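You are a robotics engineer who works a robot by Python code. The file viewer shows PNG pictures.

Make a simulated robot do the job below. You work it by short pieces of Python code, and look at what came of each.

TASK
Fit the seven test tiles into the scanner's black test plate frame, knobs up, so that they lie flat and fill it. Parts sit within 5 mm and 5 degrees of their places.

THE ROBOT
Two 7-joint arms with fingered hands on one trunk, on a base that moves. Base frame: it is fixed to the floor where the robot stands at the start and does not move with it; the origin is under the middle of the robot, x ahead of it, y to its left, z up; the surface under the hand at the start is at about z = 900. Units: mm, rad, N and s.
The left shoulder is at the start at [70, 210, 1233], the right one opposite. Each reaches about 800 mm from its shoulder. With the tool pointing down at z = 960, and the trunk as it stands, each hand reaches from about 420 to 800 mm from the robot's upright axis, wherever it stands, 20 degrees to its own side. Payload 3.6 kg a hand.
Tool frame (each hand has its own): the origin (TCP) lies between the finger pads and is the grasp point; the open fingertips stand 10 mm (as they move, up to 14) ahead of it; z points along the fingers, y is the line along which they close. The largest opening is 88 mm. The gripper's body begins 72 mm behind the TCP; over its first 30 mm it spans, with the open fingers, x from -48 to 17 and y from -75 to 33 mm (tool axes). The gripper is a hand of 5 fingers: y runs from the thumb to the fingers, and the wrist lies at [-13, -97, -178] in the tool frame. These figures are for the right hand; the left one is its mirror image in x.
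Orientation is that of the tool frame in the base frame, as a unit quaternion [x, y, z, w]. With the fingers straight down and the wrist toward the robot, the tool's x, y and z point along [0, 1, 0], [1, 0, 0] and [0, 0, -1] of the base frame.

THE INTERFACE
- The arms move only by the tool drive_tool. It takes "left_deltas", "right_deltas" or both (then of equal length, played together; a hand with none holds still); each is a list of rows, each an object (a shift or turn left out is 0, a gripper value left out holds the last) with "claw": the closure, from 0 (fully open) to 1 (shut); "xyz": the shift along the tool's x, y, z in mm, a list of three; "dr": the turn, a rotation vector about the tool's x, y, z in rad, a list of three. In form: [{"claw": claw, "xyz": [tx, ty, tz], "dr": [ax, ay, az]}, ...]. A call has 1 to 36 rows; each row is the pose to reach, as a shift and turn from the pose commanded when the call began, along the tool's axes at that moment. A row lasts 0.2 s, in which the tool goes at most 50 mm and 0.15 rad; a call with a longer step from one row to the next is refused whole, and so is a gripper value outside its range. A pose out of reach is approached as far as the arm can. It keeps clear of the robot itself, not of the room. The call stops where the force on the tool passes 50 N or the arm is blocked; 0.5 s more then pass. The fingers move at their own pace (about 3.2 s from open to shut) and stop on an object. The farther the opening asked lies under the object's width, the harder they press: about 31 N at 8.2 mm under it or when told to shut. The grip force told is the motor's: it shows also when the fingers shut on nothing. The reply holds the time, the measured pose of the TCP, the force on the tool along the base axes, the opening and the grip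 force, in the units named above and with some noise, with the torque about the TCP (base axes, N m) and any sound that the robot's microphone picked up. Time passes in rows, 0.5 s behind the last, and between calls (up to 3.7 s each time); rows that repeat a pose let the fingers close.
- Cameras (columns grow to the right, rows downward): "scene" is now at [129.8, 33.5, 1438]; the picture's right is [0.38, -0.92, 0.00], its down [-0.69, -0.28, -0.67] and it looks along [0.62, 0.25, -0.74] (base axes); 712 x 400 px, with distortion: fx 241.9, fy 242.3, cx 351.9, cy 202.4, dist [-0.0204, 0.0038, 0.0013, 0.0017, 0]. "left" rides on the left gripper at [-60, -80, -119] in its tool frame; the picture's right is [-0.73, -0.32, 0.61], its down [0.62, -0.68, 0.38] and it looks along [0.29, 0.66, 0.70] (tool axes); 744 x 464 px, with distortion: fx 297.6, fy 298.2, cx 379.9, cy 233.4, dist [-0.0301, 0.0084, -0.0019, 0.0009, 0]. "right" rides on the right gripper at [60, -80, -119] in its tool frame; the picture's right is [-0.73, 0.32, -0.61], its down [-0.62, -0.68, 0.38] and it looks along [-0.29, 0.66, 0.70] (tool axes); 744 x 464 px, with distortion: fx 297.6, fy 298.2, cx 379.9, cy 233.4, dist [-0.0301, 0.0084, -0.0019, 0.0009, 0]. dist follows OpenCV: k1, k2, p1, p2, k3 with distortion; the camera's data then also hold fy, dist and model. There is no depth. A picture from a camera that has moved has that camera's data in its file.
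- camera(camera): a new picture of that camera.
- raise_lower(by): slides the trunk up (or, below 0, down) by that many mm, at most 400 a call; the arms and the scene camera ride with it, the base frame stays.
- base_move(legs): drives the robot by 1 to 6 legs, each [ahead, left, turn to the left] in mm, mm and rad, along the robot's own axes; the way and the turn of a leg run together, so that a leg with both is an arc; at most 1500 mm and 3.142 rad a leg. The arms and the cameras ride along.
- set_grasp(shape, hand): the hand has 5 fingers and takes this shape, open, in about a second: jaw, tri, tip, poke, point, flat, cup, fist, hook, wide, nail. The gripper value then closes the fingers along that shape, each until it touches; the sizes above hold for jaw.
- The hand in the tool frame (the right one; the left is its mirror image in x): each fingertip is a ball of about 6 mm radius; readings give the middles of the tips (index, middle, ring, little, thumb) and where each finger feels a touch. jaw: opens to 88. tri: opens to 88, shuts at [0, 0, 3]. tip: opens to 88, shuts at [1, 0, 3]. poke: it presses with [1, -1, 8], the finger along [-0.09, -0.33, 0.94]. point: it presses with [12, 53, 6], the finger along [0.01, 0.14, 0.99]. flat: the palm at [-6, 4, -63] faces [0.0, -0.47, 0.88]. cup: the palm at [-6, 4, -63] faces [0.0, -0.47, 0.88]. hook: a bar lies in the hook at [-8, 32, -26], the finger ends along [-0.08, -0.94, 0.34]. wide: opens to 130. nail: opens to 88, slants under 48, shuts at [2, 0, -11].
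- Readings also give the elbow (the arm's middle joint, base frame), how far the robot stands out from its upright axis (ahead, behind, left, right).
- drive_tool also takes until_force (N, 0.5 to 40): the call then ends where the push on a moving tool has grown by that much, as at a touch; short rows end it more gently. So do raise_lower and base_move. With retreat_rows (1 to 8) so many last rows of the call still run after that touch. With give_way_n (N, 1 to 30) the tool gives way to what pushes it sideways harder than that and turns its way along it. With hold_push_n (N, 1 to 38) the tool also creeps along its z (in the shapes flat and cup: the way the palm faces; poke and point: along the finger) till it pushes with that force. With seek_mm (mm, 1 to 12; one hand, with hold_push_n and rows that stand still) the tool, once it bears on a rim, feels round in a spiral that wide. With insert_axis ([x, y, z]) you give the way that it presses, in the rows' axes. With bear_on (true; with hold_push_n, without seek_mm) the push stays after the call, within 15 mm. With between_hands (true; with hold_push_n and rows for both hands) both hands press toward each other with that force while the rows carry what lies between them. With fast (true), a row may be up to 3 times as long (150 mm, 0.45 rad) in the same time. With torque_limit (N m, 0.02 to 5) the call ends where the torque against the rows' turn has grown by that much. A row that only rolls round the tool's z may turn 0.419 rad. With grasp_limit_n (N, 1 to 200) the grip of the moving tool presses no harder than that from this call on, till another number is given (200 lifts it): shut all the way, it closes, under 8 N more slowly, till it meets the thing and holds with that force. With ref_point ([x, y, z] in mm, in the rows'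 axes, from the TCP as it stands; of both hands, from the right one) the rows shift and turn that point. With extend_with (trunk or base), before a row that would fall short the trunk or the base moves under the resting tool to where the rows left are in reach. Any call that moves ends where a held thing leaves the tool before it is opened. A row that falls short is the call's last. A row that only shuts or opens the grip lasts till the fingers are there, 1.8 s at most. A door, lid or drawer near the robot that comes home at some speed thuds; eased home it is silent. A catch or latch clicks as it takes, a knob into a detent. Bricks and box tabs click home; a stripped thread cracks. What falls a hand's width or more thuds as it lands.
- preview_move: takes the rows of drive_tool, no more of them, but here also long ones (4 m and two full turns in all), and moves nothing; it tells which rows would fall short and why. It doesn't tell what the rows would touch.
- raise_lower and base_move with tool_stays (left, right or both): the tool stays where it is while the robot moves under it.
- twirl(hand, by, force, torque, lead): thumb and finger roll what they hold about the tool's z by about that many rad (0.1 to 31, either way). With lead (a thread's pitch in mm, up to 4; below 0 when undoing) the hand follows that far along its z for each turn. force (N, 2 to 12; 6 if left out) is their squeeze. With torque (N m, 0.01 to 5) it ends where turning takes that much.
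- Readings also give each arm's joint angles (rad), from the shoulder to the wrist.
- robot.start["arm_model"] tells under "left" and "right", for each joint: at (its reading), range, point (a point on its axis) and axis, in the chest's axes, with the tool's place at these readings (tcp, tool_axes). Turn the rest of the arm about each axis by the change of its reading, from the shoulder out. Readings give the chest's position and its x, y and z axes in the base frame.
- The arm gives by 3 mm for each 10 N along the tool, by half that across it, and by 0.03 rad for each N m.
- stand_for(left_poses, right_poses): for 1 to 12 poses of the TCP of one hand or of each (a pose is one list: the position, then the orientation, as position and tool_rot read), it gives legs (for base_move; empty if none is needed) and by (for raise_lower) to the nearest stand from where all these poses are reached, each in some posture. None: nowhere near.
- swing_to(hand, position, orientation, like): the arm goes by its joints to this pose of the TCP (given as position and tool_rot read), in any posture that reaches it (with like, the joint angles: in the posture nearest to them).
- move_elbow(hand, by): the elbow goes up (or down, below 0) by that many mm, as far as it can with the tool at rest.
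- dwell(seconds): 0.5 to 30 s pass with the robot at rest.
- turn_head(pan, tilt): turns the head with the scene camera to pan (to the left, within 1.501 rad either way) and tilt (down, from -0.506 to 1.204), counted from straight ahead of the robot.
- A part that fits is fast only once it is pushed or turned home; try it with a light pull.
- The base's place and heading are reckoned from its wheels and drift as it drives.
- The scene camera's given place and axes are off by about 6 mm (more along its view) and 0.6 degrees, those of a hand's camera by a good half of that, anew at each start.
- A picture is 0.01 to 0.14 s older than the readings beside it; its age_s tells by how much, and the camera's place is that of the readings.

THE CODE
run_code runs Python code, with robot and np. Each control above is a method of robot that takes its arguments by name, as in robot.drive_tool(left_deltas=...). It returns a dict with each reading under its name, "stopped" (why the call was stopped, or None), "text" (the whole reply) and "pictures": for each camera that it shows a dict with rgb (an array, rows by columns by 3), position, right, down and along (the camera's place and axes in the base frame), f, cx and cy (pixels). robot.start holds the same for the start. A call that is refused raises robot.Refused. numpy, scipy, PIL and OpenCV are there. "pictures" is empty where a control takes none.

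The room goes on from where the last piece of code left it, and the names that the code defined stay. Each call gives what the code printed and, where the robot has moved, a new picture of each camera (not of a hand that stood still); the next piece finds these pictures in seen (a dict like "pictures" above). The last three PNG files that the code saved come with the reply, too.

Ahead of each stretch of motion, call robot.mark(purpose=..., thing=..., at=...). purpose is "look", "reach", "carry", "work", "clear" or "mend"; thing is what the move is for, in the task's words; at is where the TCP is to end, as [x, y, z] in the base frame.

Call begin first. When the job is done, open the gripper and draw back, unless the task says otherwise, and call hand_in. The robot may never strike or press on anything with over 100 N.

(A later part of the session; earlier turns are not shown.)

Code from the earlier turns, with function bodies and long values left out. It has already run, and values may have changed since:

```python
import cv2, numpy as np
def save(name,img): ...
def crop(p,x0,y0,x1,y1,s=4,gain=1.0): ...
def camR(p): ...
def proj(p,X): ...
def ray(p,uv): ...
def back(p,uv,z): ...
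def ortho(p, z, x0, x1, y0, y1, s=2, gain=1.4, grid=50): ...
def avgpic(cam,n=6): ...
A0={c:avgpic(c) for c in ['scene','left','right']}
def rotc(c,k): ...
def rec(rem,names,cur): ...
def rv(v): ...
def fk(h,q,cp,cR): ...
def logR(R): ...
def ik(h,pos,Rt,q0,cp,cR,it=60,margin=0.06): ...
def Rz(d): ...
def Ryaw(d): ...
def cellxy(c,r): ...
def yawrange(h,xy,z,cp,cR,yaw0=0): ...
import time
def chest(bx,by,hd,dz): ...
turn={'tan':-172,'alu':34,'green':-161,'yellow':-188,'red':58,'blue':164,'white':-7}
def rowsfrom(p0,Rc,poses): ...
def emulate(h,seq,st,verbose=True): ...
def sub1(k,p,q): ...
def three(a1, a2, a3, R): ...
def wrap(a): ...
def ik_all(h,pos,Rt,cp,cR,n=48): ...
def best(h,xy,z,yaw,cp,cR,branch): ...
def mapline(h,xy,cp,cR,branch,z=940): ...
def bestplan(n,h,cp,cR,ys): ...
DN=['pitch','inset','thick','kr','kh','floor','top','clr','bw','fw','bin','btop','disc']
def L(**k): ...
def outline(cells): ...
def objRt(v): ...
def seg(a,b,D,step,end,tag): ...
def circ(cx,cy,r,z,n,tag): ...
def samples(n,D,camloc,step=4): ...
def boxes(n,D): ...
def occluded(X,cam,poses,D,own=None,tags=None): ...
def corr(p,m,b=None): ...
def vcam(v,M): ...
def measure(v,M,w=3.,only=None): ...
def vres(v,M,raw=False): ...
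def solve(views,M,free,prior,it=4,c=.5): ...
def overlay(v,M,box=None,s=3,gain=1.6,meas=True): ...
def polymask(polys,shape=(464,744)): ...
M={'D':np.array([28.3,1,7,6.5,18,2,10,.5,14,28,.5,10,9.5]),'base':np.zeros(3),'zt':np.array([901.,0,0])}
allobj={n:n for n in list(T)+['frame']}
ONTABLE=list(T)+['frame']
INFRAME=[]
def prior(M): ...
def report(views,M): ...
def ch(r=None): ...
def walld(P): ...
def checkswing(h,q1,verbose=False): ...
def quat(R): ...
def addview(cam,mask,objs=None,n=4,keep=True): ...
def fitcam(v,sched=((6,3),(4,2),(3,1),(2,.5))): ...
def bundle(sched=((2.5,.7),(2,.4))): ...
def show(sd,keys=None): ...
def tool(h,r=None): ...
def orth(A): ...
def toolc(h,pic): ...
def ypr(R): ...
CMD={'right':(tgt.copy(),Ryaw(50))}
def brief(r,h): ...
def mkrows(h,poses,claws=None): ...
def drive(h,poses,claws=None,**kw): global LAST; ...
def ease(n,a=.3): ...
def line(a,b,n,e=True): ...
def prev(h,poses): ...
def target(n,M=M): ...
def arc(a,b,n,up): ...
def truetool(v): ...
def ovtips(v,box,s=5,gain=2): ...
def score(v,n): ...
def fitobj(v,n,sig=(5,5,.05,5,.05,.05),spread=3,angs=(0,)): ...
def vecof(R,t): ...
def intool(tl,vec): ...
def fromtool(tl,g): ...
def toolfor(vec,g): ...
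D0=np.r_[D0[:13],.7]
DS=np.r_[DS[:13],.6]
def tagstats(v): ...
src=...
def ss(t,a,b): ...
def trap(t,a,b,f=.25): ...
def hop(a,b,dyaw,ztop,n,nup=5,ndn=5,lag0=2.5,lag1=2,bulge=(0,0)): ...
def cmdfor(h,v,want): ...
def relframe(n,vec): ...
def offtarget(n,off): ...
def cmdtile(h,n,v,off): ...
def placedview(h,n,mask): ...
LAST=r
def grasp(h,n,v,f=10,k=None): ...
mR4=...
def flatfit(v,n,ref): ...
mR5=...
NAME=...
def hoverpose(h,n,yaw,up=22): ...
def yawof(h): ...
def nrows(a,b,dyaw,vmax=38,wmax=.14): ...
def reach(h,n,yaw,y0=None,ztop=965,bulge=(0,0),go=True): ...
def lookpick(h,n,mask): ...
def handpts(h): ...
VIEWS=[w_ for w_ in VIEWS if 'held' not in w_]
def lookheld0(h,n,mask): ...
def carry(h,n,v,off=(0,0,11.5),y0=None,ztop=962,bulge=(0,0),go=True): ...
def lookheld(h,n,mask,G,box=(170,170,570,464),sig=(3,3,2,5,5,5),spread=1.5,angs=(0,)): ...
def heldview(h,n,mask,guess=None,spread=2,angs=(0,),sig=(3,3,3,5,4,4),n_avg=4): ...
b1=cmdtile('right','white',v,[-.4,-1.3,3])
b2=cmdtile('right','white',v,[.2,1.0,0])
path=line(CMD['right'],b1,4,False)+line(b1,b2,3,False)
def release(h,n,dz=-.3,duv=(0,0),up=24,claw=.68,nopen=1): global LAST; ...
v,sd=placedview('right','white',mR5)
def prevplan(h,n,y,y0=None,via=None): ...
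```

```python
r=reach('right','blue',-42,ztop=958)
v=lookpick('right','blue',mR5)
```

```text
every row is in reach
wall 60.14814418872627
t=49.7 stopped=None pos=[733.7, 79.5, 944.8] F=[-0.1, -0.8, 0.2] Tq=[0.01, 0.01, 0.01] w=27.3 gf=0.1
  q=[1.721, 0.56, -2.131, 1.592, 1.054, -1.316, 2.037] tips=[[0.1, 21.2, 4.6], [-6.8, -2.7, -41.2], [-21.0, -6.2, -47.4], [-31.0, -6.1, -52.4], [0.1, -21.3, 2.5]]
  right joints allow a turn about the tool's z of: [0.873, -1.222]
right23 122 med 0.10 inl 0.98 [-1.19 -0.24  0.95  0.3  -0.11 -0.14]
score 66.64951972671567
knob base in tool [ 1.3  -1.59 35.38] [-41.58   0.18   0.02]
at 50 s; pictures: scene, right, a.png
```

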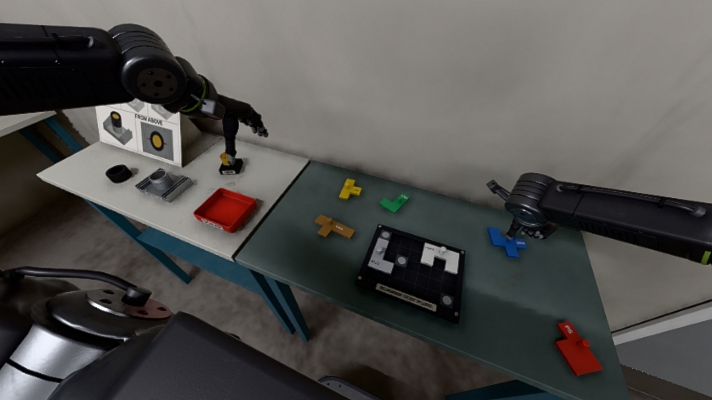

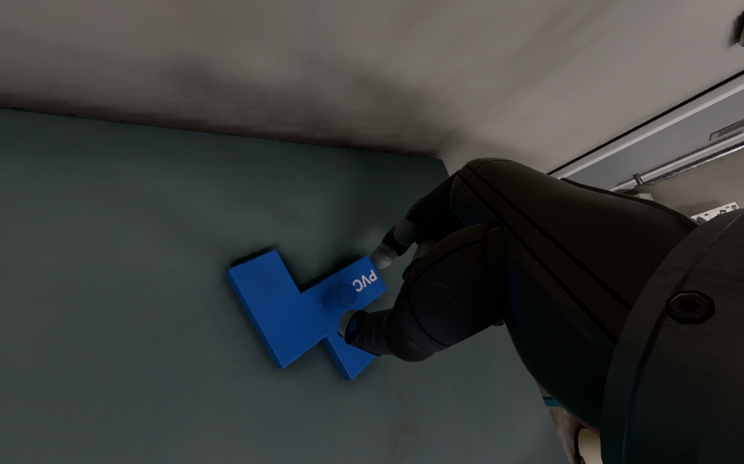

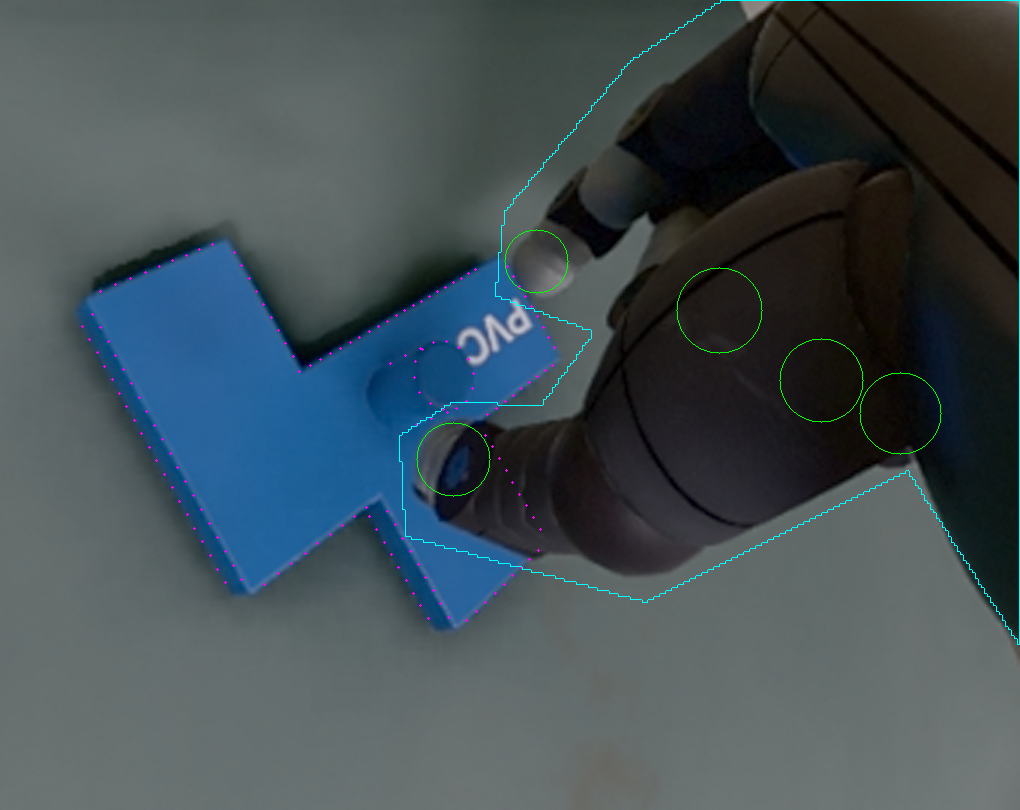

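```python
r=grasp('right','blue',v)
vg=lookheld0('right','blue',mR4)
```

```text
shift [ -0.31   1.67 -23.03]
t=51.3 stopped=None pos=[732.8, 82.6, 921.7] F=[0.0, 0.9, 0.1] Tq=[0.01, 0.02, 0.0] w=23.7 gf=0.2
  q=[1.669, 0.539, -2.135, 1.559, 1.019, -1.295, 2.059] tips=[[0.4, 17.8, 4.4], [-7.0, -3.5, -39.1], [-21.1, -6.3, -46.0], [-30.4, -6.5, -50.7], [-0.9, -19.4, 2.2]]
  right joints allow a turn about the tool's z of: [0.873, -1.222]
t=53.0 stopped=None pos=[732.8, 82.7, 921.4] F=[0.3, 0.8, -0.5] Tq=[0.03, -0.02, 0.0] w=8.6 gf=9.8
  q=[1.667, 0.539, -2.135, 1.559, 1.018, -1.293, 2.061] tips=[[1.3, 7.7, 2.4], [-6.9, -2.7, -44.7], [-21.2, -6.2, -51.2], [-30.1, -6.3, -56.2], [0.1, -12.2, 1.8]]
  left_mean force: [-0.23, 0.0, -0.02]
  right_mean force: [0.03, -0.04, 0.07]
  right_touch: [[0.9, 5.6, 2.8], None, None, None, [0.2, -8.1, 1.8]]
  right joints allow a turn about the tool's z of: [0.873, -1.222]
numpy/_core/fromnumeric.py:3860: RuntimeWarning: Mean of empty slice.
  return _methods._mean(a, axis=axis, dtype=dtype,
numpy/_core/_methods.py:144: RuntimeWarning: invalid value encountered in scalar divide
  ret = ret.dtype.type(ret / rcount)
code11:16: RuntimeWarning: Mean of empty slice.
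  e=vres(v,M,True); print(v['id'],len(e),'med %.2f'%np.median(np.abs(e)),'inl %.2f'%(np.abs(e)<.7).mean(),M['e_'+v['id']])
right24 0 med nan inl nan [0. 0. 0. 0. 0. 0.]
h_right24 scores [54, 35, 35, 24, 22, 22, 22, 22, 20] moved [-2.44  2.1  -0.57  1.96 -0.65 -0.24] sd [0.1  0.15 0.23 0.17 0.42 0.41]
knob base in tool [-0.38 -2.28 11.08] axis [ 0.27 -0.71] relyaw 65.49
tool [733.37  82.05 919.52] [-41.75   0.09   0.08] cmd [733.59  82.37 920.34] [-42.   0.   0.] err(frame) [ 0.3  -0.26 -0.81]
was [733.88  81.12 901.02  21.78   0.07  -0.03]
at 53 s; pictures: scene, right, a.png
```

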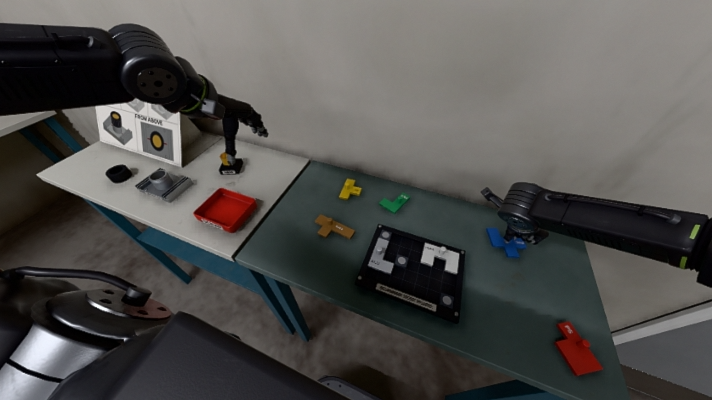

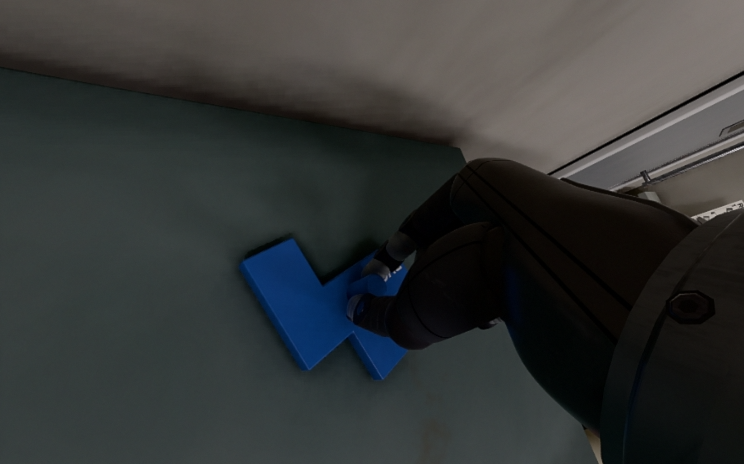

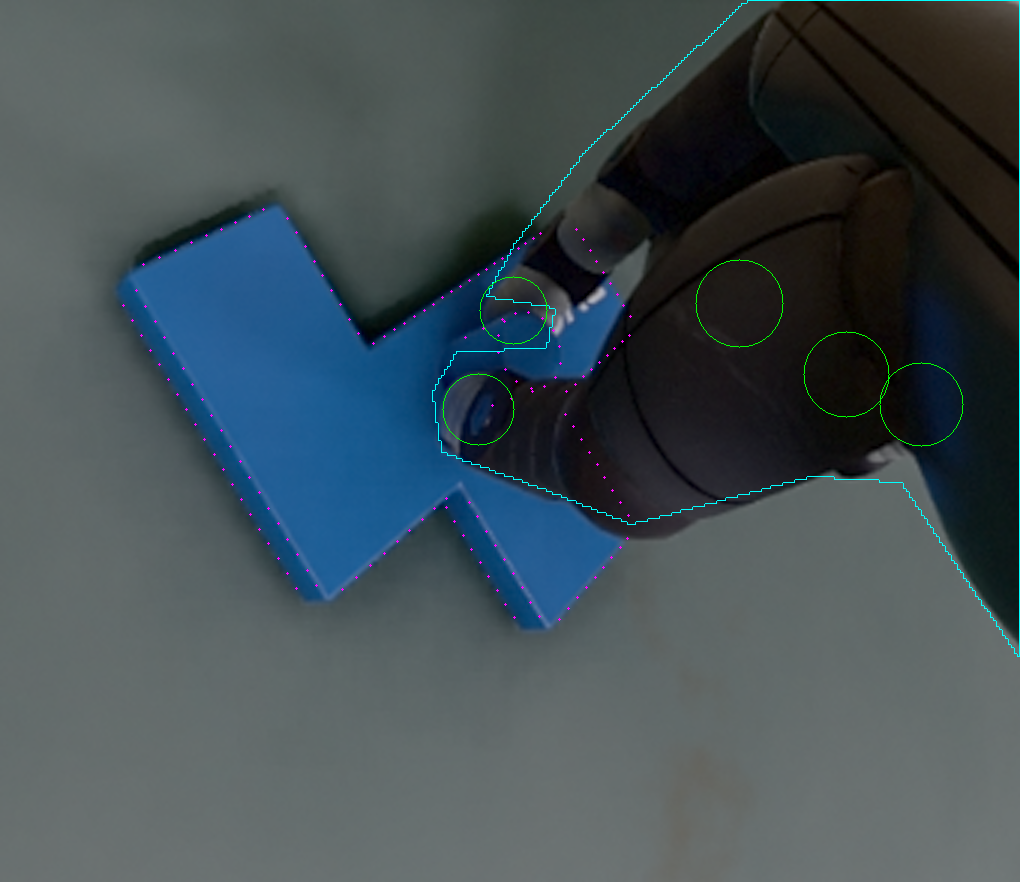

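```python
mR4=polymask([[(344,300),(352,287),(358,268),(370,250),(395,220),(470,150),(744,190),(744,464),(590,464),(520,360),(500,332),(470,332),(412,352),(378,338),(346,324)]])
r=carry('right','blue',vg,(.25,.2,12.5),ztop=962)
v=lookheld('right','blue',mR4,vg['inhand']); tagstats(v)
```

```text
turn 162.98315729446807 rows 32 [557.27 223.16 938.83]
every row is in reach
wall 60.27512201058428
t=60.0 stopped=None pos=[556.4, 223.6, 939.8] F=[0.8, 0.4, -0.7] Tq=[0.01, 0.01, 0.0] w=8.8 gf=10.3
  q=[1.527, 0.654, -1.864, 1.742, 2.107, -0.927, -1.203] tips=[[1.4, 9.5, 2.9], [-7.2, -2.1, -48.4], [-21.1, -4.3, -54.8], [-30.9, -5.1, -60.3], [1.0, -12.0, 1.8]]
  right_touch: [[1.0, 4.8, 2.6], None, None, None, [0.6, -6.1, 2.4]]
  right joints allow a turn about the tool's z of: [0.524, -2.094]
right25 290 med 0.23 inl 0.81 [-1.3  -1.06  0.34 -0.04  0.09 -0.18]
h_right25 scores [58, 58, 58, 58, 57, 57, 34, 34, 30] moved [-0.48 -0.14 -0.06 -3.08 -1.38 -0.61] sd [0.08 0.17 0.25 0.16 0.64 0.38]
knob base in tool [ 0.08 -1.95 11.13] axis [0.08 0.79] relyaw 62.41
tool [556.01 221.96 939.53] [120.86   0.02  -0.2 ] cmd [557.27 223.16 938.83] [120.98   0.     0.  ] err(frame) [ 1.05 -1.39  0.7 ]
rel [ 1.17 -1.66 13.12 -3.45  0.55 -0.77]
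  right25 green bot:21 0.48 crease:14 0.15 sil:6 0.05
  right25 white bot:7 0.72 crease:22 0.59 kside:6 0.37 ktop:14 -0.10 sil:29 -0.02
  right25 alu bot:4 0.56 crease:4 0.20 sil:18 0.15
  right25 frame block:18 -0.26 disc:13 -0.31 inner:25 -0.61 line:43 -0.03 outer:55 0.06
  right25 blue bot:25 0.11 crease:25 -0.22 sil:41 0.04
at 60 s; pictures: scene, right, a.png
```

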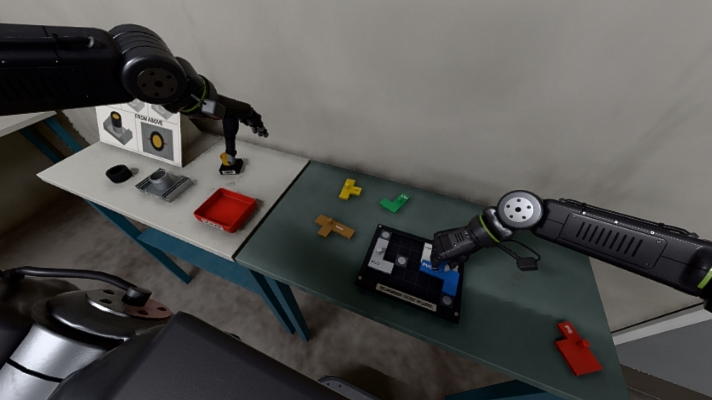

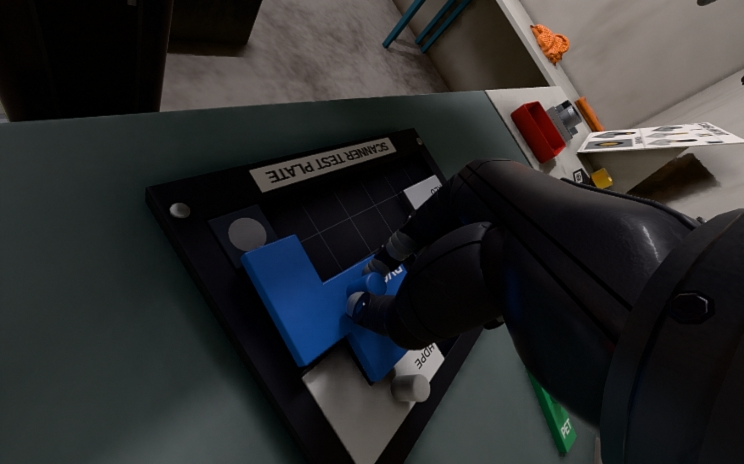

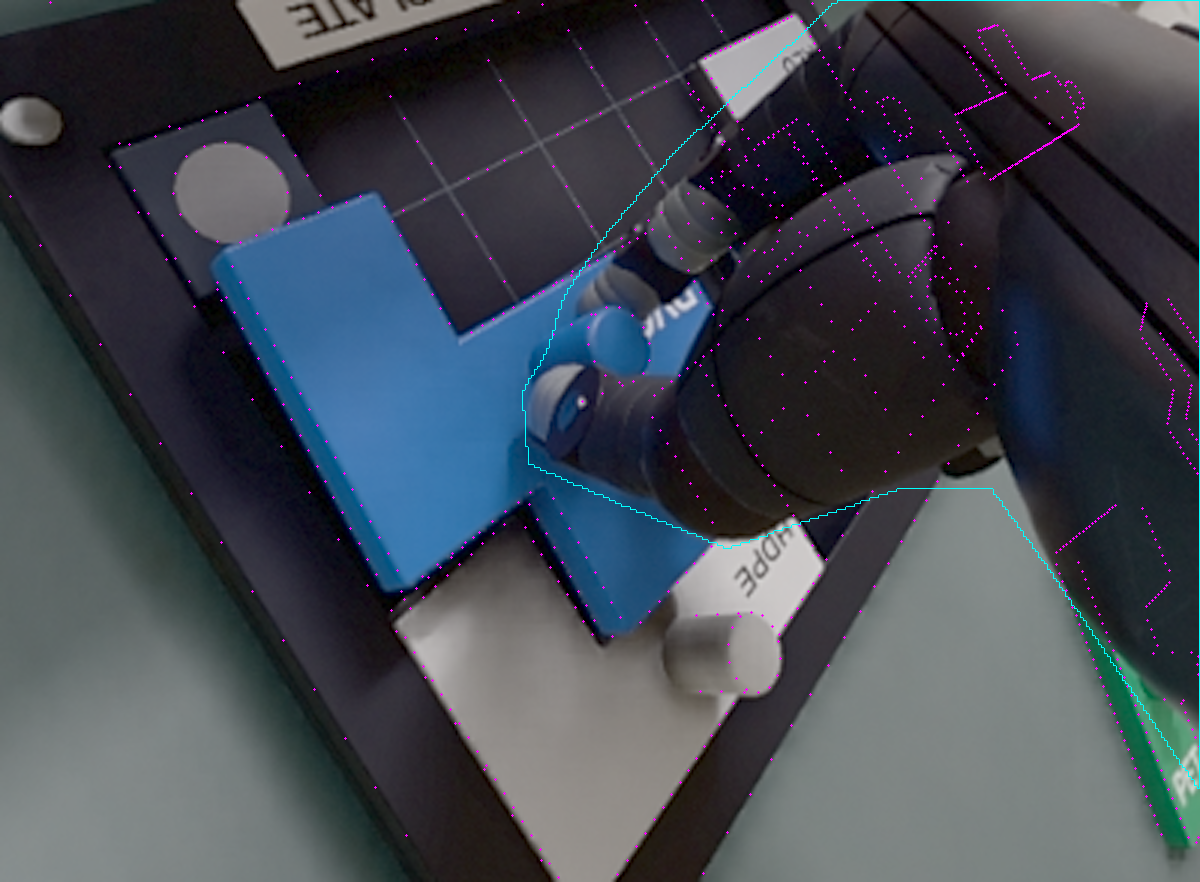

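```python
b1=cmdtile('right','blue',v,[.15,.3,9.2,0])
r=drive('right',line(CMD['right'],b1,3),until_force=4)
v=lookheld('right','blue',mR4,v['inhand']); tagstats(v)
```

```text
t=61.1 stopped=None pos=[558.1, 224.7, 935.0] F=[-0.1, -0.1, -0.6] Tq=[-0.03, 0.0, 0.02] w=9.6 gf=9.5
  q=[1.497, 0.635, -1.84, 1.691, 2.138, -0.979, -1.293] tips=[[3.9, 7.5, 3.1], [-7.2, -2.1, -48.4], [-21.1, -4.3, -54.8], [-30.9, -5.1, -60.3], [-1.9, -11.0, 2.6]]
  right_touch: [[2.1, 5.6, 3.4], None, None, None, [-1.1, -7.5, 2.4]]
  right joints allow a turn about the tool's z of: [0.698, -1.92]
right26 292 med 0.21 inl 0.83 [-2.5   0.05  0.02 -0.09  0.02 -0.04]
h_right26 scores [17, 17, 17, 16, 16, 15, 12, 12, 10] moved [-0.81  1.64 -2.64 -0.63  4.9  -1.83] sd [0.18 0.56 0.82 0.69 2.44 1.37]
knob base in tool [ 0.42 -0.6  13.83] axis [ 4.35 -2.21] relyaw 61.78
tool [557.84 222.86 934.97] [124.5    0.78   0.43] cmd [559.21 224.12 934.94] [124.44   0.66   0.67] err(frame) [ 1.09 -1.51  0.03]
rel [-1.56 -0.41  5.88 -0.45  2.45  4.74]
  right26 green bot:23 0.29 crease:16 -0.10 sil:2 0.19
  right26 white bot:3 -0.42 crease:17 0.59 kside:6 0.33 ktop:13 -0.09 sil:30 -0.05
  right26 alu bot:3 0.44 crease:2 0.28 sil:13 0.14
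  right26 frame block:18 -0.33 disc:16 -0.03 inner:24 -0.05 line:42 0.01 outer:61 0.06
  right26 blue bot:8 0.33 crease:6 0.13 kside:1 0.38 sil:25 0.02
at 61 s; pictures: scene, right, a.png
```

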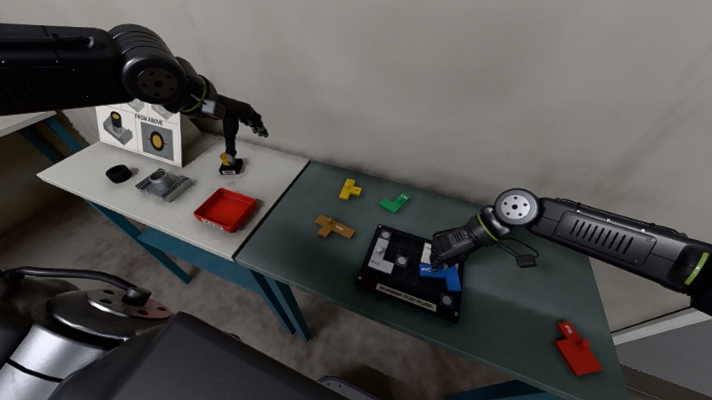

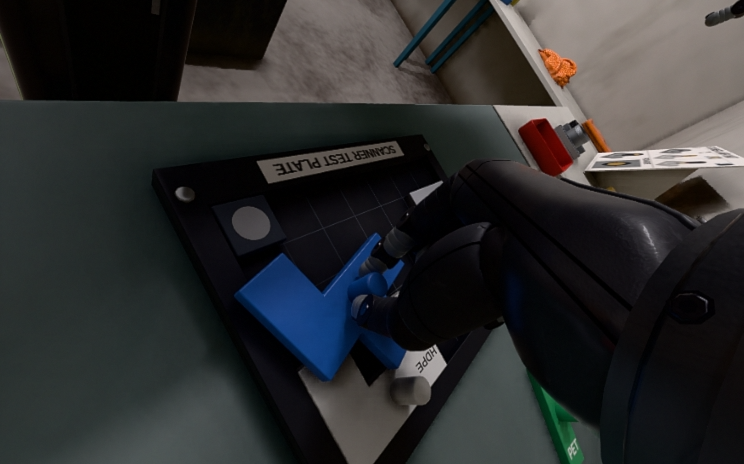

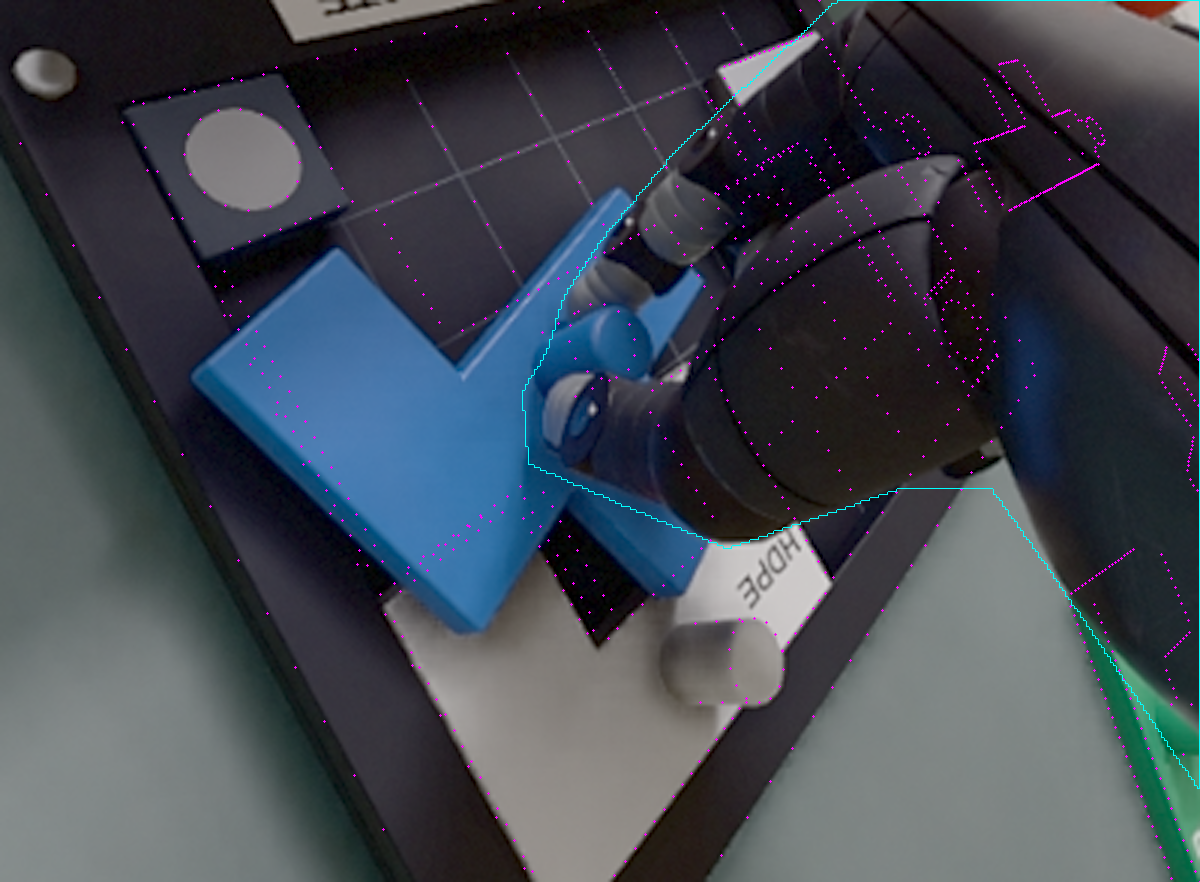

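```python
Gb=vg['inhand']
v=lookheld('right','blue',mR4,(Gb[0]@Rz(17),Gb[1]),angs=(0,-5,5),sig=(3,3,2,10,5,5)); print(LAST['text'])
```

```text
right27 296 med 0.20 inl 0.83 [-2.51  0.08  0.01 -0.08  0.02 -0.03]
h_right27 scores [46, 46, 46, 46, 46, 46, 46, 46, 46, 46, 46, 46, 46, 46, 46, 28, 24, 24, 23, 23, 23, 18, 16, 16, 14, 12, 12] moved [-0.14  0.2   0.14 -3.3  -1.71 -1.13] sd [0.12 0.2  0.26 0.2  0.39 0.38]
knob base in tool [-0.38 -1.75 10.94] axis [0.23 1.35] relyaw 79.19
tool [557.85 222.84 934.96] [124.5    0.78   0.43] cmd [559.21 224.12 934.94] [124.44   0.66   0.67] err(frame) [ 1.11 -1.5   0.02]
rel [-0.15  0.58  8.72 16.96  0.45 -0.33]
time: 61.1
left_position: [506.6, 656.4, 1146.1]
left_tool_rot: [0.67, 0.742, -0.001, 0.0]
left_contact_force: [0.4, 0.3, 0.4]
left_torque: [-0.01, 0.0, -0.03]
left_grip_width: 87.9
left_grip_force: 0.1
left_shape: jaw
left_fingertips: [[-6.1, 48.9, 1.9], [9.5, 49.6, 2.6], [23.2, 50.1, -0.1], [35.7, 48.4, -16.2], [-0.4, -50.2, 1.2]]
left_joint angles: [0.335, 2.066, -0.29, 2.187, 1.658, -0.801, 0.586]
left_elbow: [123.7, 723.9, 1371.3]
right_position: [558.1, 224.7, 935.0]
right_tool_rot: [-0.297, 0.955, 0.008, -0.003]
right_contact_force: [-0.1, -0.1, -0.6]
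right_torque: [-0.03, 0.0, 0.02]
right_grip_width: 9.6
right_grip_force: 9.5
right_shape: tip
right_fingertips: [[3.9, 7.5, 3.1], [-7.2, -2.1, -48.4], [-21.1, -4.3, -54.8], [-30.9, -5.1, -60.3], [-1.9, -11.0, 2.6]]
right_touch: [[2.1, 5.6, 3.4], -, -, -, [-1.1, -7.5, 2.4]]
right_joint angles: [1.497, 0.635, -1.84, 1.691, 2.138, -0.979, -1.293]
right_elbow: [492.5, -98.8, 1201.7]
right joints allow a turn about the tool's z of: [0.698, -1.92]
trunk travel left (down, up): [-764.0, 176.0]
robot x, y, heading: [124.7, 237.6, 0.096]
stands out: [550.0, 267.0, 561.0, 440.0]
chest position: [126.4, 237.4, 1229.2]
chest axes: [[0.9948, 0.1016, -0.0023], [-0.1016, 0.9948, -0.0009], [0.0022, 0.0011, 1.0]]
head pan, tilt: [0.391, 0.838]
at 61 s; pictures: a.png
```

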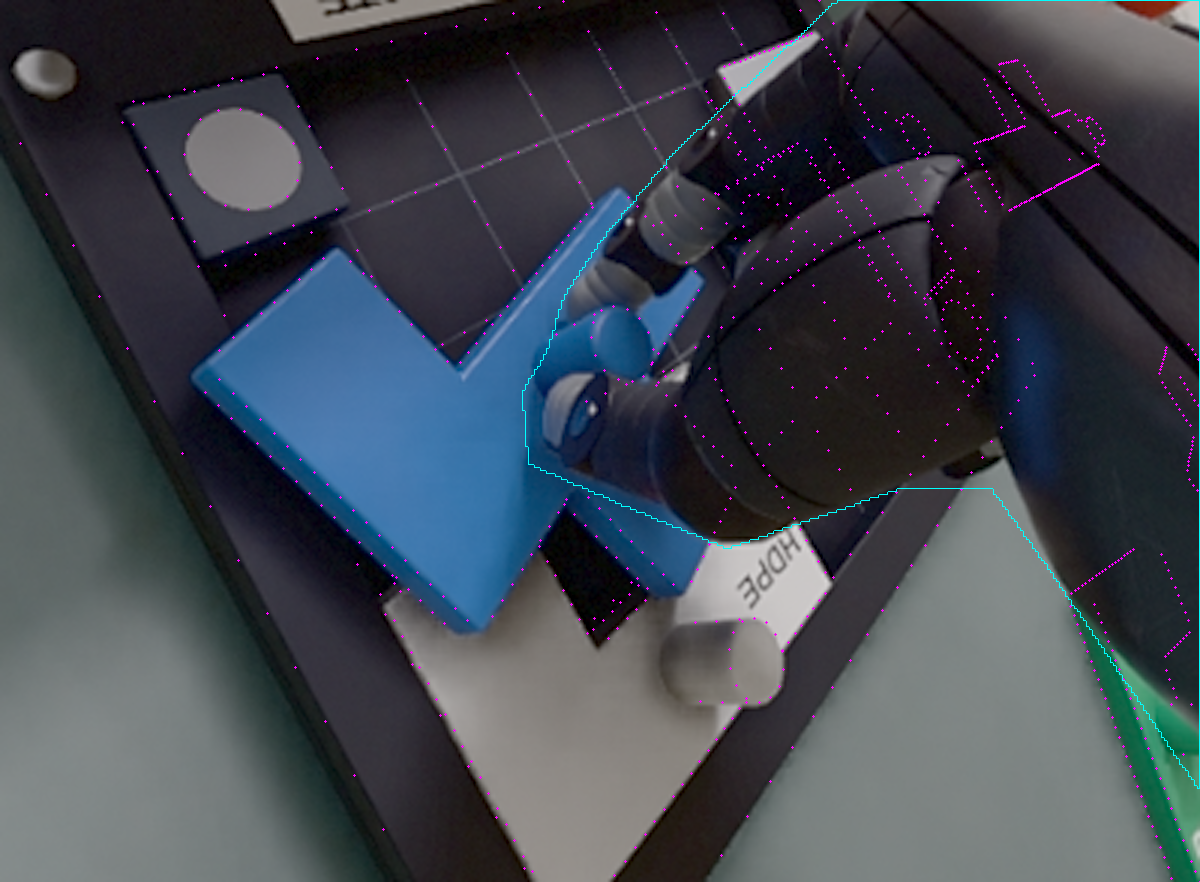

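```python
robot.mark(purpose='mend',thing=NAME['blue'],at=[558,224,926])
r=drive('right',[CMD['right']]*2,1.0,grasp_limit_n=5)
v=lookheld('right','blue',mR4,v['inhand'],angs=(0,-7,7,-14,-21),sig=(3,3,2,15,5,5))
```

```text
t=62.2 stopped=None pos=[558.2, 224.8, 935.1] F=[0.6, -0.5, -1.1] Tq=[0.02, 0.02, -0.03] w=8.0 gf=5.1
  q=[1.497, 0.634, -1.84, 1.691, 2.138, -0.979, -1.292] tips=[[0.6, 9.1, 3.2], [-7.2, -2.1, -48.4], [-21.1, -4.3, -54.8], [-31.0, -4.7, -58.7], [1.3, -11.9, 2.2]]
  left_mean force: [0.01, 0.06, -0.06]
  right_mean force: [-0.05, 0.01, -0.48]
  right_touch: [[0.4, 5.8, 3.8], None, None, None, [0.2, -6.9, 1.6]]
  right joints allow a turn about the tool's z of: [0.698, -1.92]
right28 285 med 0.23 inl 0.80 [-2.57  0.03 -0.02 -0.09  0.04 -0.03]
h_right28 scores [58, 58, 58, 58, 58, 58, 57, 48, 35, 29, 28, 24, 22, 20, 19, 15, 14, 14, 11, 11, 11, 11, 10, 9, 8, 7, 7, 6, 6, 6, 6, 6, 6, 6, 5, 5, 5, 5, 5, 5, 4, 4, 4, 4, 3] moved [ -0.65  -0.56  -0.59 -20.2    0.55   0.12] sd [0.07 0.16 0.24 0.15 0.62 0.38]
knob base in tool [ 0.51 -1.93 11.53] axis [0.45 0.83] relyaw 58.98
tool [557.92 222.92 935.1 ] [124.46   0.8    0.4 ] cmd [559.21 224.12 934.94] [124.44   0.66   0.67] err(frame) [ 1.03 -1.42  0.16]
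rel [ 0.25 -0.05  8.26 -3.27  0.44  0.24]
at 62 s; pictures: scene, a.png
```

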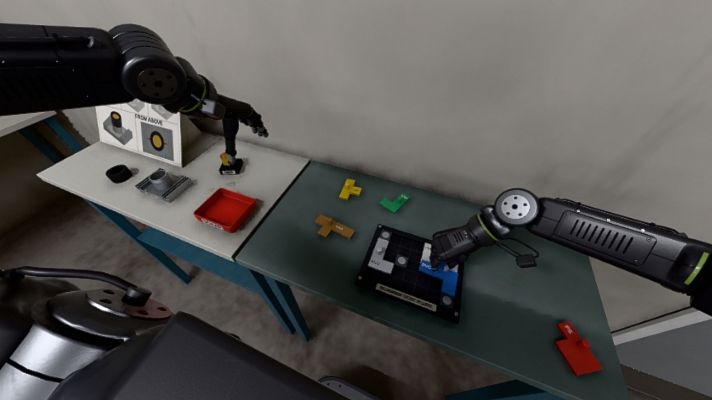

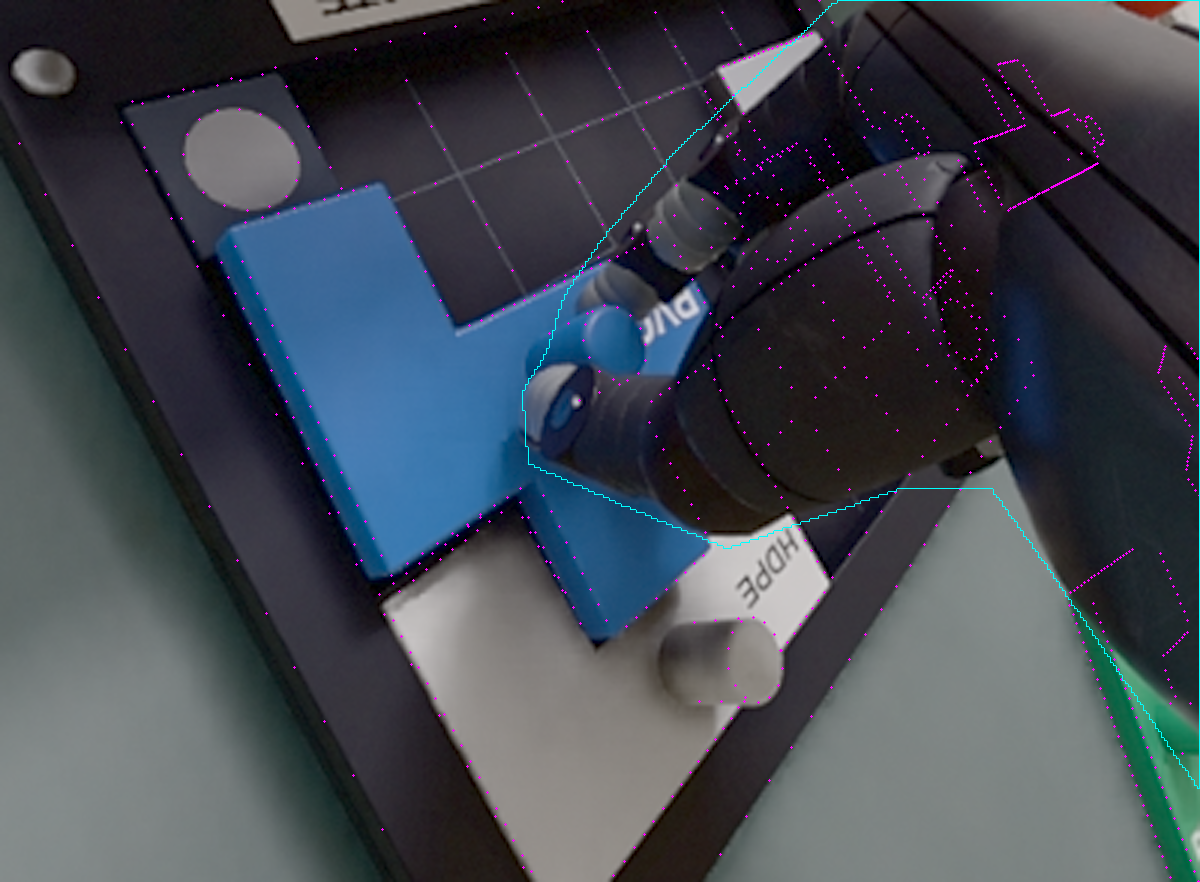

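```python
robot.mark(purpose='carry',thing=NAME['blue'],at=[558,224,926])
b1=cmdtile('right','blue',v,[.2,.2,8.5,0])
r=drive('right',line(CMD['right'],b1,2,False))
v=lookheld('right','blue',mR4,v['inhand'],angs=(0,-7,7),sig=(3,3,2,15,5,5))
```

```text
t=63.1 stopped=None pos=[559.9, 223.9, 936.0] F=[-0.6, -0.4, -0.3] Tq=[0.01, 0.0, 0.01] w=7.6 gf=4.8
  q=[1.491, 0.611, -1.827, 1.655, 2.157, -1.035, -1.339] tips=[[0.6, 9.1, 3.2], [-6.8, -1.8, -48.2], [-21.2, -4.2, -53.6], [-30.8, -4.7, -59.4], [1.3, -11.9, 2.2]]
  right_touch: [[1.4, 6.2, 3.0], None, None, None, [1.2, -6.7, 2.0]]
  right joints allow a turn about the tool's z of: [0.698, -1.745]
right29 264 med 0.25 inl 0.81 [-2.05 -0.33 -0.94 -0.05  0.05 -0.15]
h_right29 scores [57, 56, 56, 56, 56, 56, 56, 56, 56, 56, 56, 56, 56, 51, 32, 31, 31, 31, 31, 26, 26, 26, 23, 22, 22, 22, 16] moved [ 0.24  0.08 -0.23  1.07 -0.63 -0.91] sd [0.08 0.16 0.24 0.16 0.61 0.41]
knob base in tool [ 0.32 -1.86 11.75] axis [0.78 1.88] relyaw 60.07
tool [557.81 223.82 935.87] [127.52   0.27   1.27] cmd [559.48 224.26 935.18] [127.7    0.3    1.09] err(frame) [ 0.24 -1.72  0.69]
rel [-0.59 -0.02  8.81  0.86  0.37 -0.87]
at 63 s; pictures: scene, right, a.png
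```

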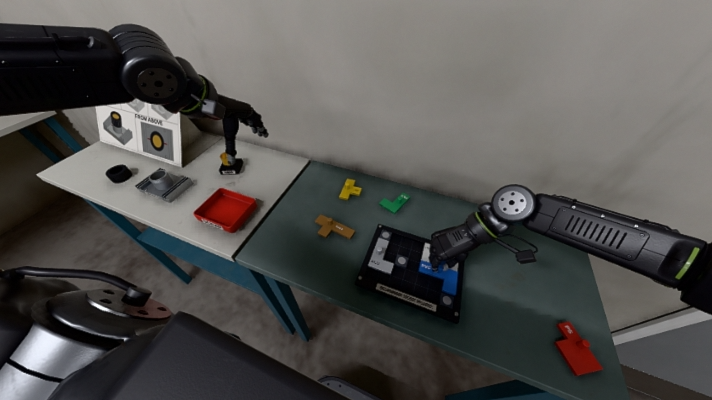

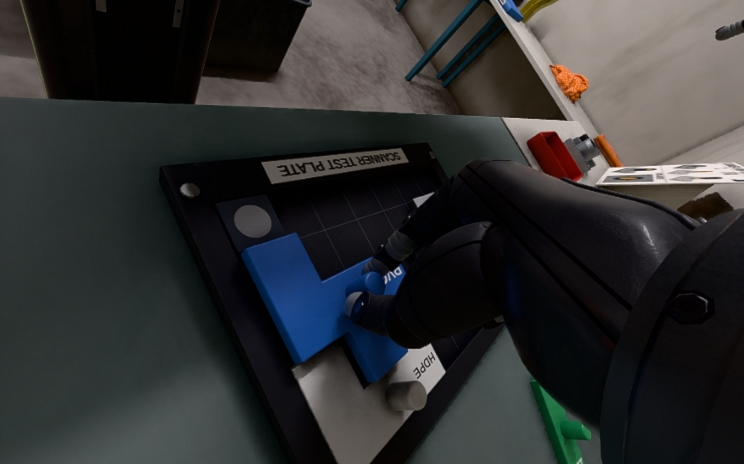

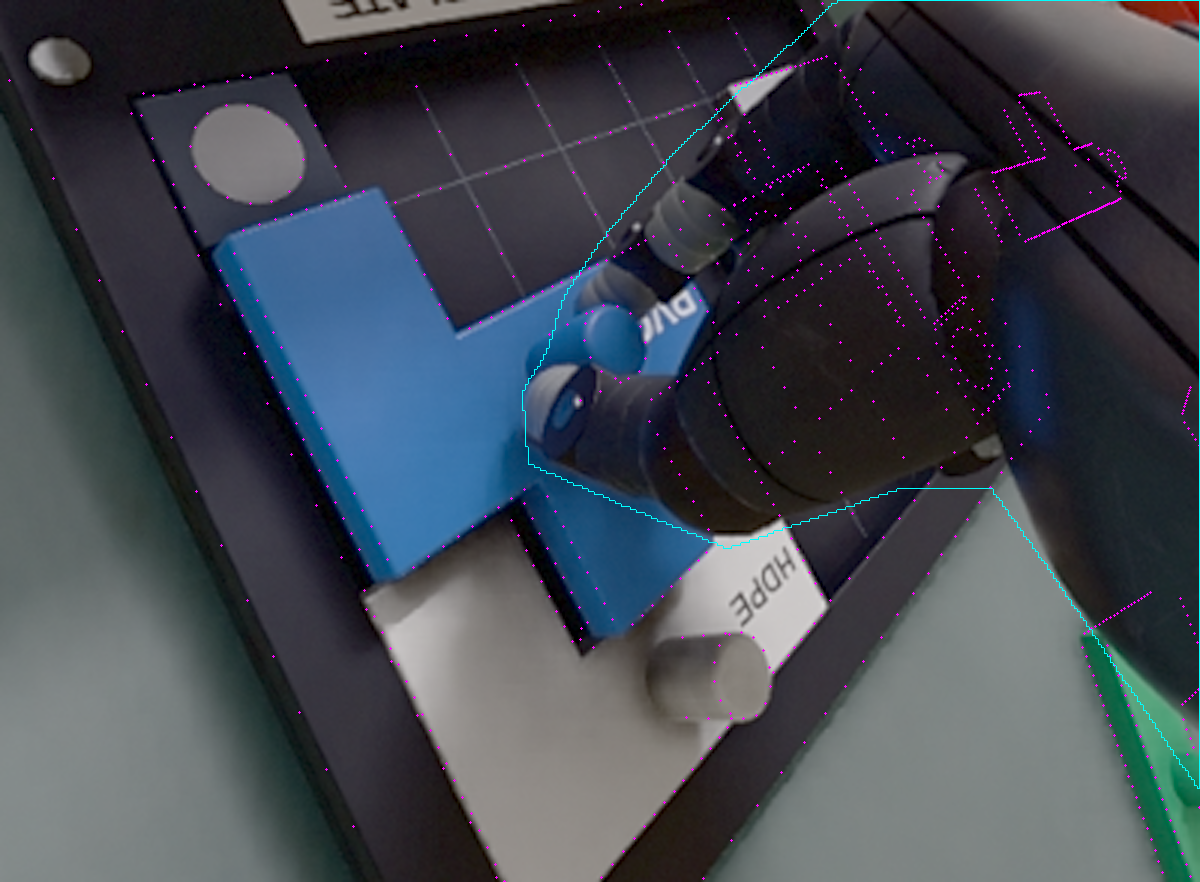

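```python
src=src.replace("'disc','rho']","'disc','rho','lx0','lx1','ly0','ly1','lz','dz']")
src=src.replace("        o+=rect(L(pitch=-3.5,clr=-1)","        o+=rect(L(lx0=1),L(lx1=1),L(ly0=1),L(ly1=1),L(lz=1),'label',6)\n        o+=rect(L(pitch=-3.5,clr=-1)")
src=src.replace("L(disc=1),L(btop=1),16","L(disc=1),L(btop=1,dz=1),16").replace("'outer':.15}","'outer':.15,'label':.7}").replace("'crease':.35","'crease':.25")
exec(src)
Rf,tf=objRt(M['frame']); w_=VIEWS[1]
print((back(vcam(w_,M),np.array([[781,1154],[1178,816],[1232,850],[820,1194]])/4+[330,0]-.5,M['frame'][2]+12.7)-tf)@Rf)
print((back(vcam(v,M),[[160,166],[436,140]],M['frame'][2]+12.5)-tf)@Rf)
lab=(back(vcam(w_,M),np.array([[781,1154],[1178,816],[1232,850],[820,1194]])/4+[330,0]-.5,M['frame'][2]+12.7)-tf)@Rf
ex=[lab[[0,3],0].mean(),lab[[1,2],0].mean(),lab[2:,1].mean(),lab[:2,1].mean(),12.7,.1]
M['D']=np.r_[M['D'][:14],ex]; D0=np.r_[D0[:14],ex]; DS=np.r_[DS[:14],2,2,2,2,1,.3]; M['D'][9]=D0[9]=22.3; D0[2]=8; D0[5]=6; D0[6]=12.5; D0[11]=13
def keepview(v):
    w=dict(v); n=[a for a,b in v['objs'].items() if b==v['held']][0]; VIEWS.append(w); FREE6.append(v['held'])
FREE6=[]
def prior(M):
    o=[(M['D']-D0)/DS,M['base']/[4,4,.5],(M['zt']-[900,0,0])/[5,.15,.15]]
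    for c in ['scene','left','right']: o.append(M['m_'+c]/(np.array([4,4,7,.5,.5,.5]) if c=='scene' else np.array([2.3,2.3,4,.3,.3,.3])))
    for v in VIEWS: o.append(M['e_'+v['id']]/[.7,.7,.7,.1,.1,.1])
    zt=M['zt']
    for k in ONTABLE+INFRAME:
        v=M[k]; z=zt[0]+np.radians(zt[1])*(v[1]-280)-np.radians(zt[2])*(v[0]-550)+(M['D'][5]+M['dfl'][0] if k in INFRAME else 0)
        o.append(np.array([v[2]-z,v[4]-zt[1],v[5]-zt[2]])/.03)
    o.append(M['dfl']/.3)
    return np.concatenate(o)
M['dfl']=np.zeros(1)
def bundle(sched=((2.5,.7),(2,.4))):
    fr=['D','dfl','base','zt']+['m_'+c for c in A0]+['e_'+v['id'] for v in VIEWS]+ONTABLE+INFRAME+FREE6
    for w,c in sched:
        for v in VIEWS: measure(v,M,w)
        sd=solve(VIEWS,M,fr,prior,3,c)
    return sd
keepview(v); t0=time.time(); sd=bundle(((3,1),(2,.5),(2,.4))); print(time.time()-t0)
print({k:float(x) for k,x in zip(DN,M['D'].round(2))}); show(sd,['dfl','zt','m_right','m_left','frame',v['held']]); report(VIEWS,M)
for a,b in [('alu','alu_in'),('white','white_in'),('blue',v['held'])]: print(a,relframe(a,M[b]))
tagstats(VIEWS[-1])
save('a.png',overlay(v,M,(150,130,450,464),4,1.9))
```

```text
[[-64.97 -73.84  12.67]
 [ 66.3  -74.04  12.84]
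 [ 65.53 -88.86  12.85]
 [-65.21 -88.59  12.68]]
[[ 112.2   -91.85   12.71]
 [-130.83  -94.13   12.4 ]]
10.440638065338135
{'pitch': 28.02, 'inset': 0.43, 'thick': 8.05, 'kr': 6.25, 'kh': 17.27, 'floor': 6.37, 'top': 12.69, 'clr': 0.29, 'bw': 14.28, 'fw': 22.33, 'bin': 0.7, 'btop': 12.77, 'disc': 9.05, 'rho': 0.81, 'lx0': -65.19, 'lx1': 65.13, 'ly0': -88.43, 'ly1': -74.28, 'lz': 13.36, 'dz': 0.72}
dfl [-0.31] [0.15]
zt [901.11  -0.01  -0.03] [1.81 0.05 0.06]
m_right [ 2.17  1.96  3.97 -0.09 -0.35 -0.13] [1.1  0.75 1.28 0.07 0.07 0.08]
m_left [-0.55 -0.15 -1.19  0.05  0.16 -0.2 ] [1.3  1.05 1.5  0.11 0.1  0.1 ]
frame [551.36 277.81 901.11   6.74   0.    -0.02] [0.41 0.4  1.81 0.09 0.05 0.06]
h_right29 [557.86 222.71 916.17 187.54  -0.53  -0.45] [0.38 0.41 1.83 0.19 0.72 0.46]
scene0 1280 med 0.18 inl 0.76 [-0.17 -0.11 -0.08  0.02  0.    0.  ]
left0 1114 med 0.15 inl 0.89 [-0.28  0.14  0.32  0.   -0.02 -0.04]
right0 564 med 0.11 inl 0.93 [ 1.16 -0.08 -0.8   0.01 -0.08  0.01]
scene1 1288 med 0.15 inl 0.83 [ 0.06  0.22  0.09 -0.01  0.01 -0.01]
left1 404 med 0.17 inl 0.87 [ 0.23 -0.15 -0.36  0.01  0.04  0.02]
right1 549 med 0.11 inl 0.89 [-0.38  0.56 -0.58 -0.04 -0.05 -0.02]
right6 818 med 0.11 inl 0.96 [-0.1  -0.08  0.69 -0.1   0.04  0.02]
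right7 600 med 0.12 inl 0.97 [ 0.87 -0.43 -0.8   0.03  0.04  0.08]
scene8 1171 med 0.16 inl 0.80 [ 0.02  0.03 -0.04 -0.02  0.01 -0.01]
right9 702 med 0.12 inl 0.96 [ 0.77  0.03 -1.08 -0.03 -0.03  0.01]
right13 432 med 0.13 inl 0.92 [0.25 0.18 0.62 0.06 0.02 0.03]
right14 393 med 0.14 inl 0.93 [0.26 0.12 0.49 0.06 0.02 0.01]
right17 450 med 0.15 inl 0.93 [ 0.18 -0.21  0.75 -0.02  0.03 -0.03]
right18 276 med 0.14 inl 0.91 [-0.81  0.43  0.07 -0.04 -0.03 -0.01]
right22 761 med 0.12 inl 0.95 [-0.19 -0.16  0.64  0.06  0.02 -0.02]
right23 122 med 0.10 inl 0.95 [-0.81  0.17  0.38  0.04 -0.06 -0.04]
right29 412 med 0.14 inl 0.90 [-1.   -0.35 -0.27 -0.05  0.03 -0.06]
alu [-0.88 -0.38 -0.33 -0.01  0.   -0.01]
white [ 0.63  0.81 -0.31  0.08  0.   -0.  ]
blue [-0.56 -0.02  8.69  0.79  0.36 -0.57]
  right29 green bot:19 0.30 crease:16 -0.06 kside:1 0.21 mix:2 -0.59 sil:3 0.14
  right29 white bot:1 -0.36 crease:14 0.33 kside:6 0.11 ktop:14 0.17 mix:1 -0.12 sil:31 0.01
  right29 alu bot:1 0.39 sil:3 0.27
  right29 frame block:18 -0.04 disc:16 0.03 inner:21 -0.04 label:46 0.01 line:43 0.04 outer:64 -0.04
  right29 blue bot:25 0.07 crease:25 -0.36 kside:1 0.55 sil:41 0.01
at 63 s; pictures: a.png
```

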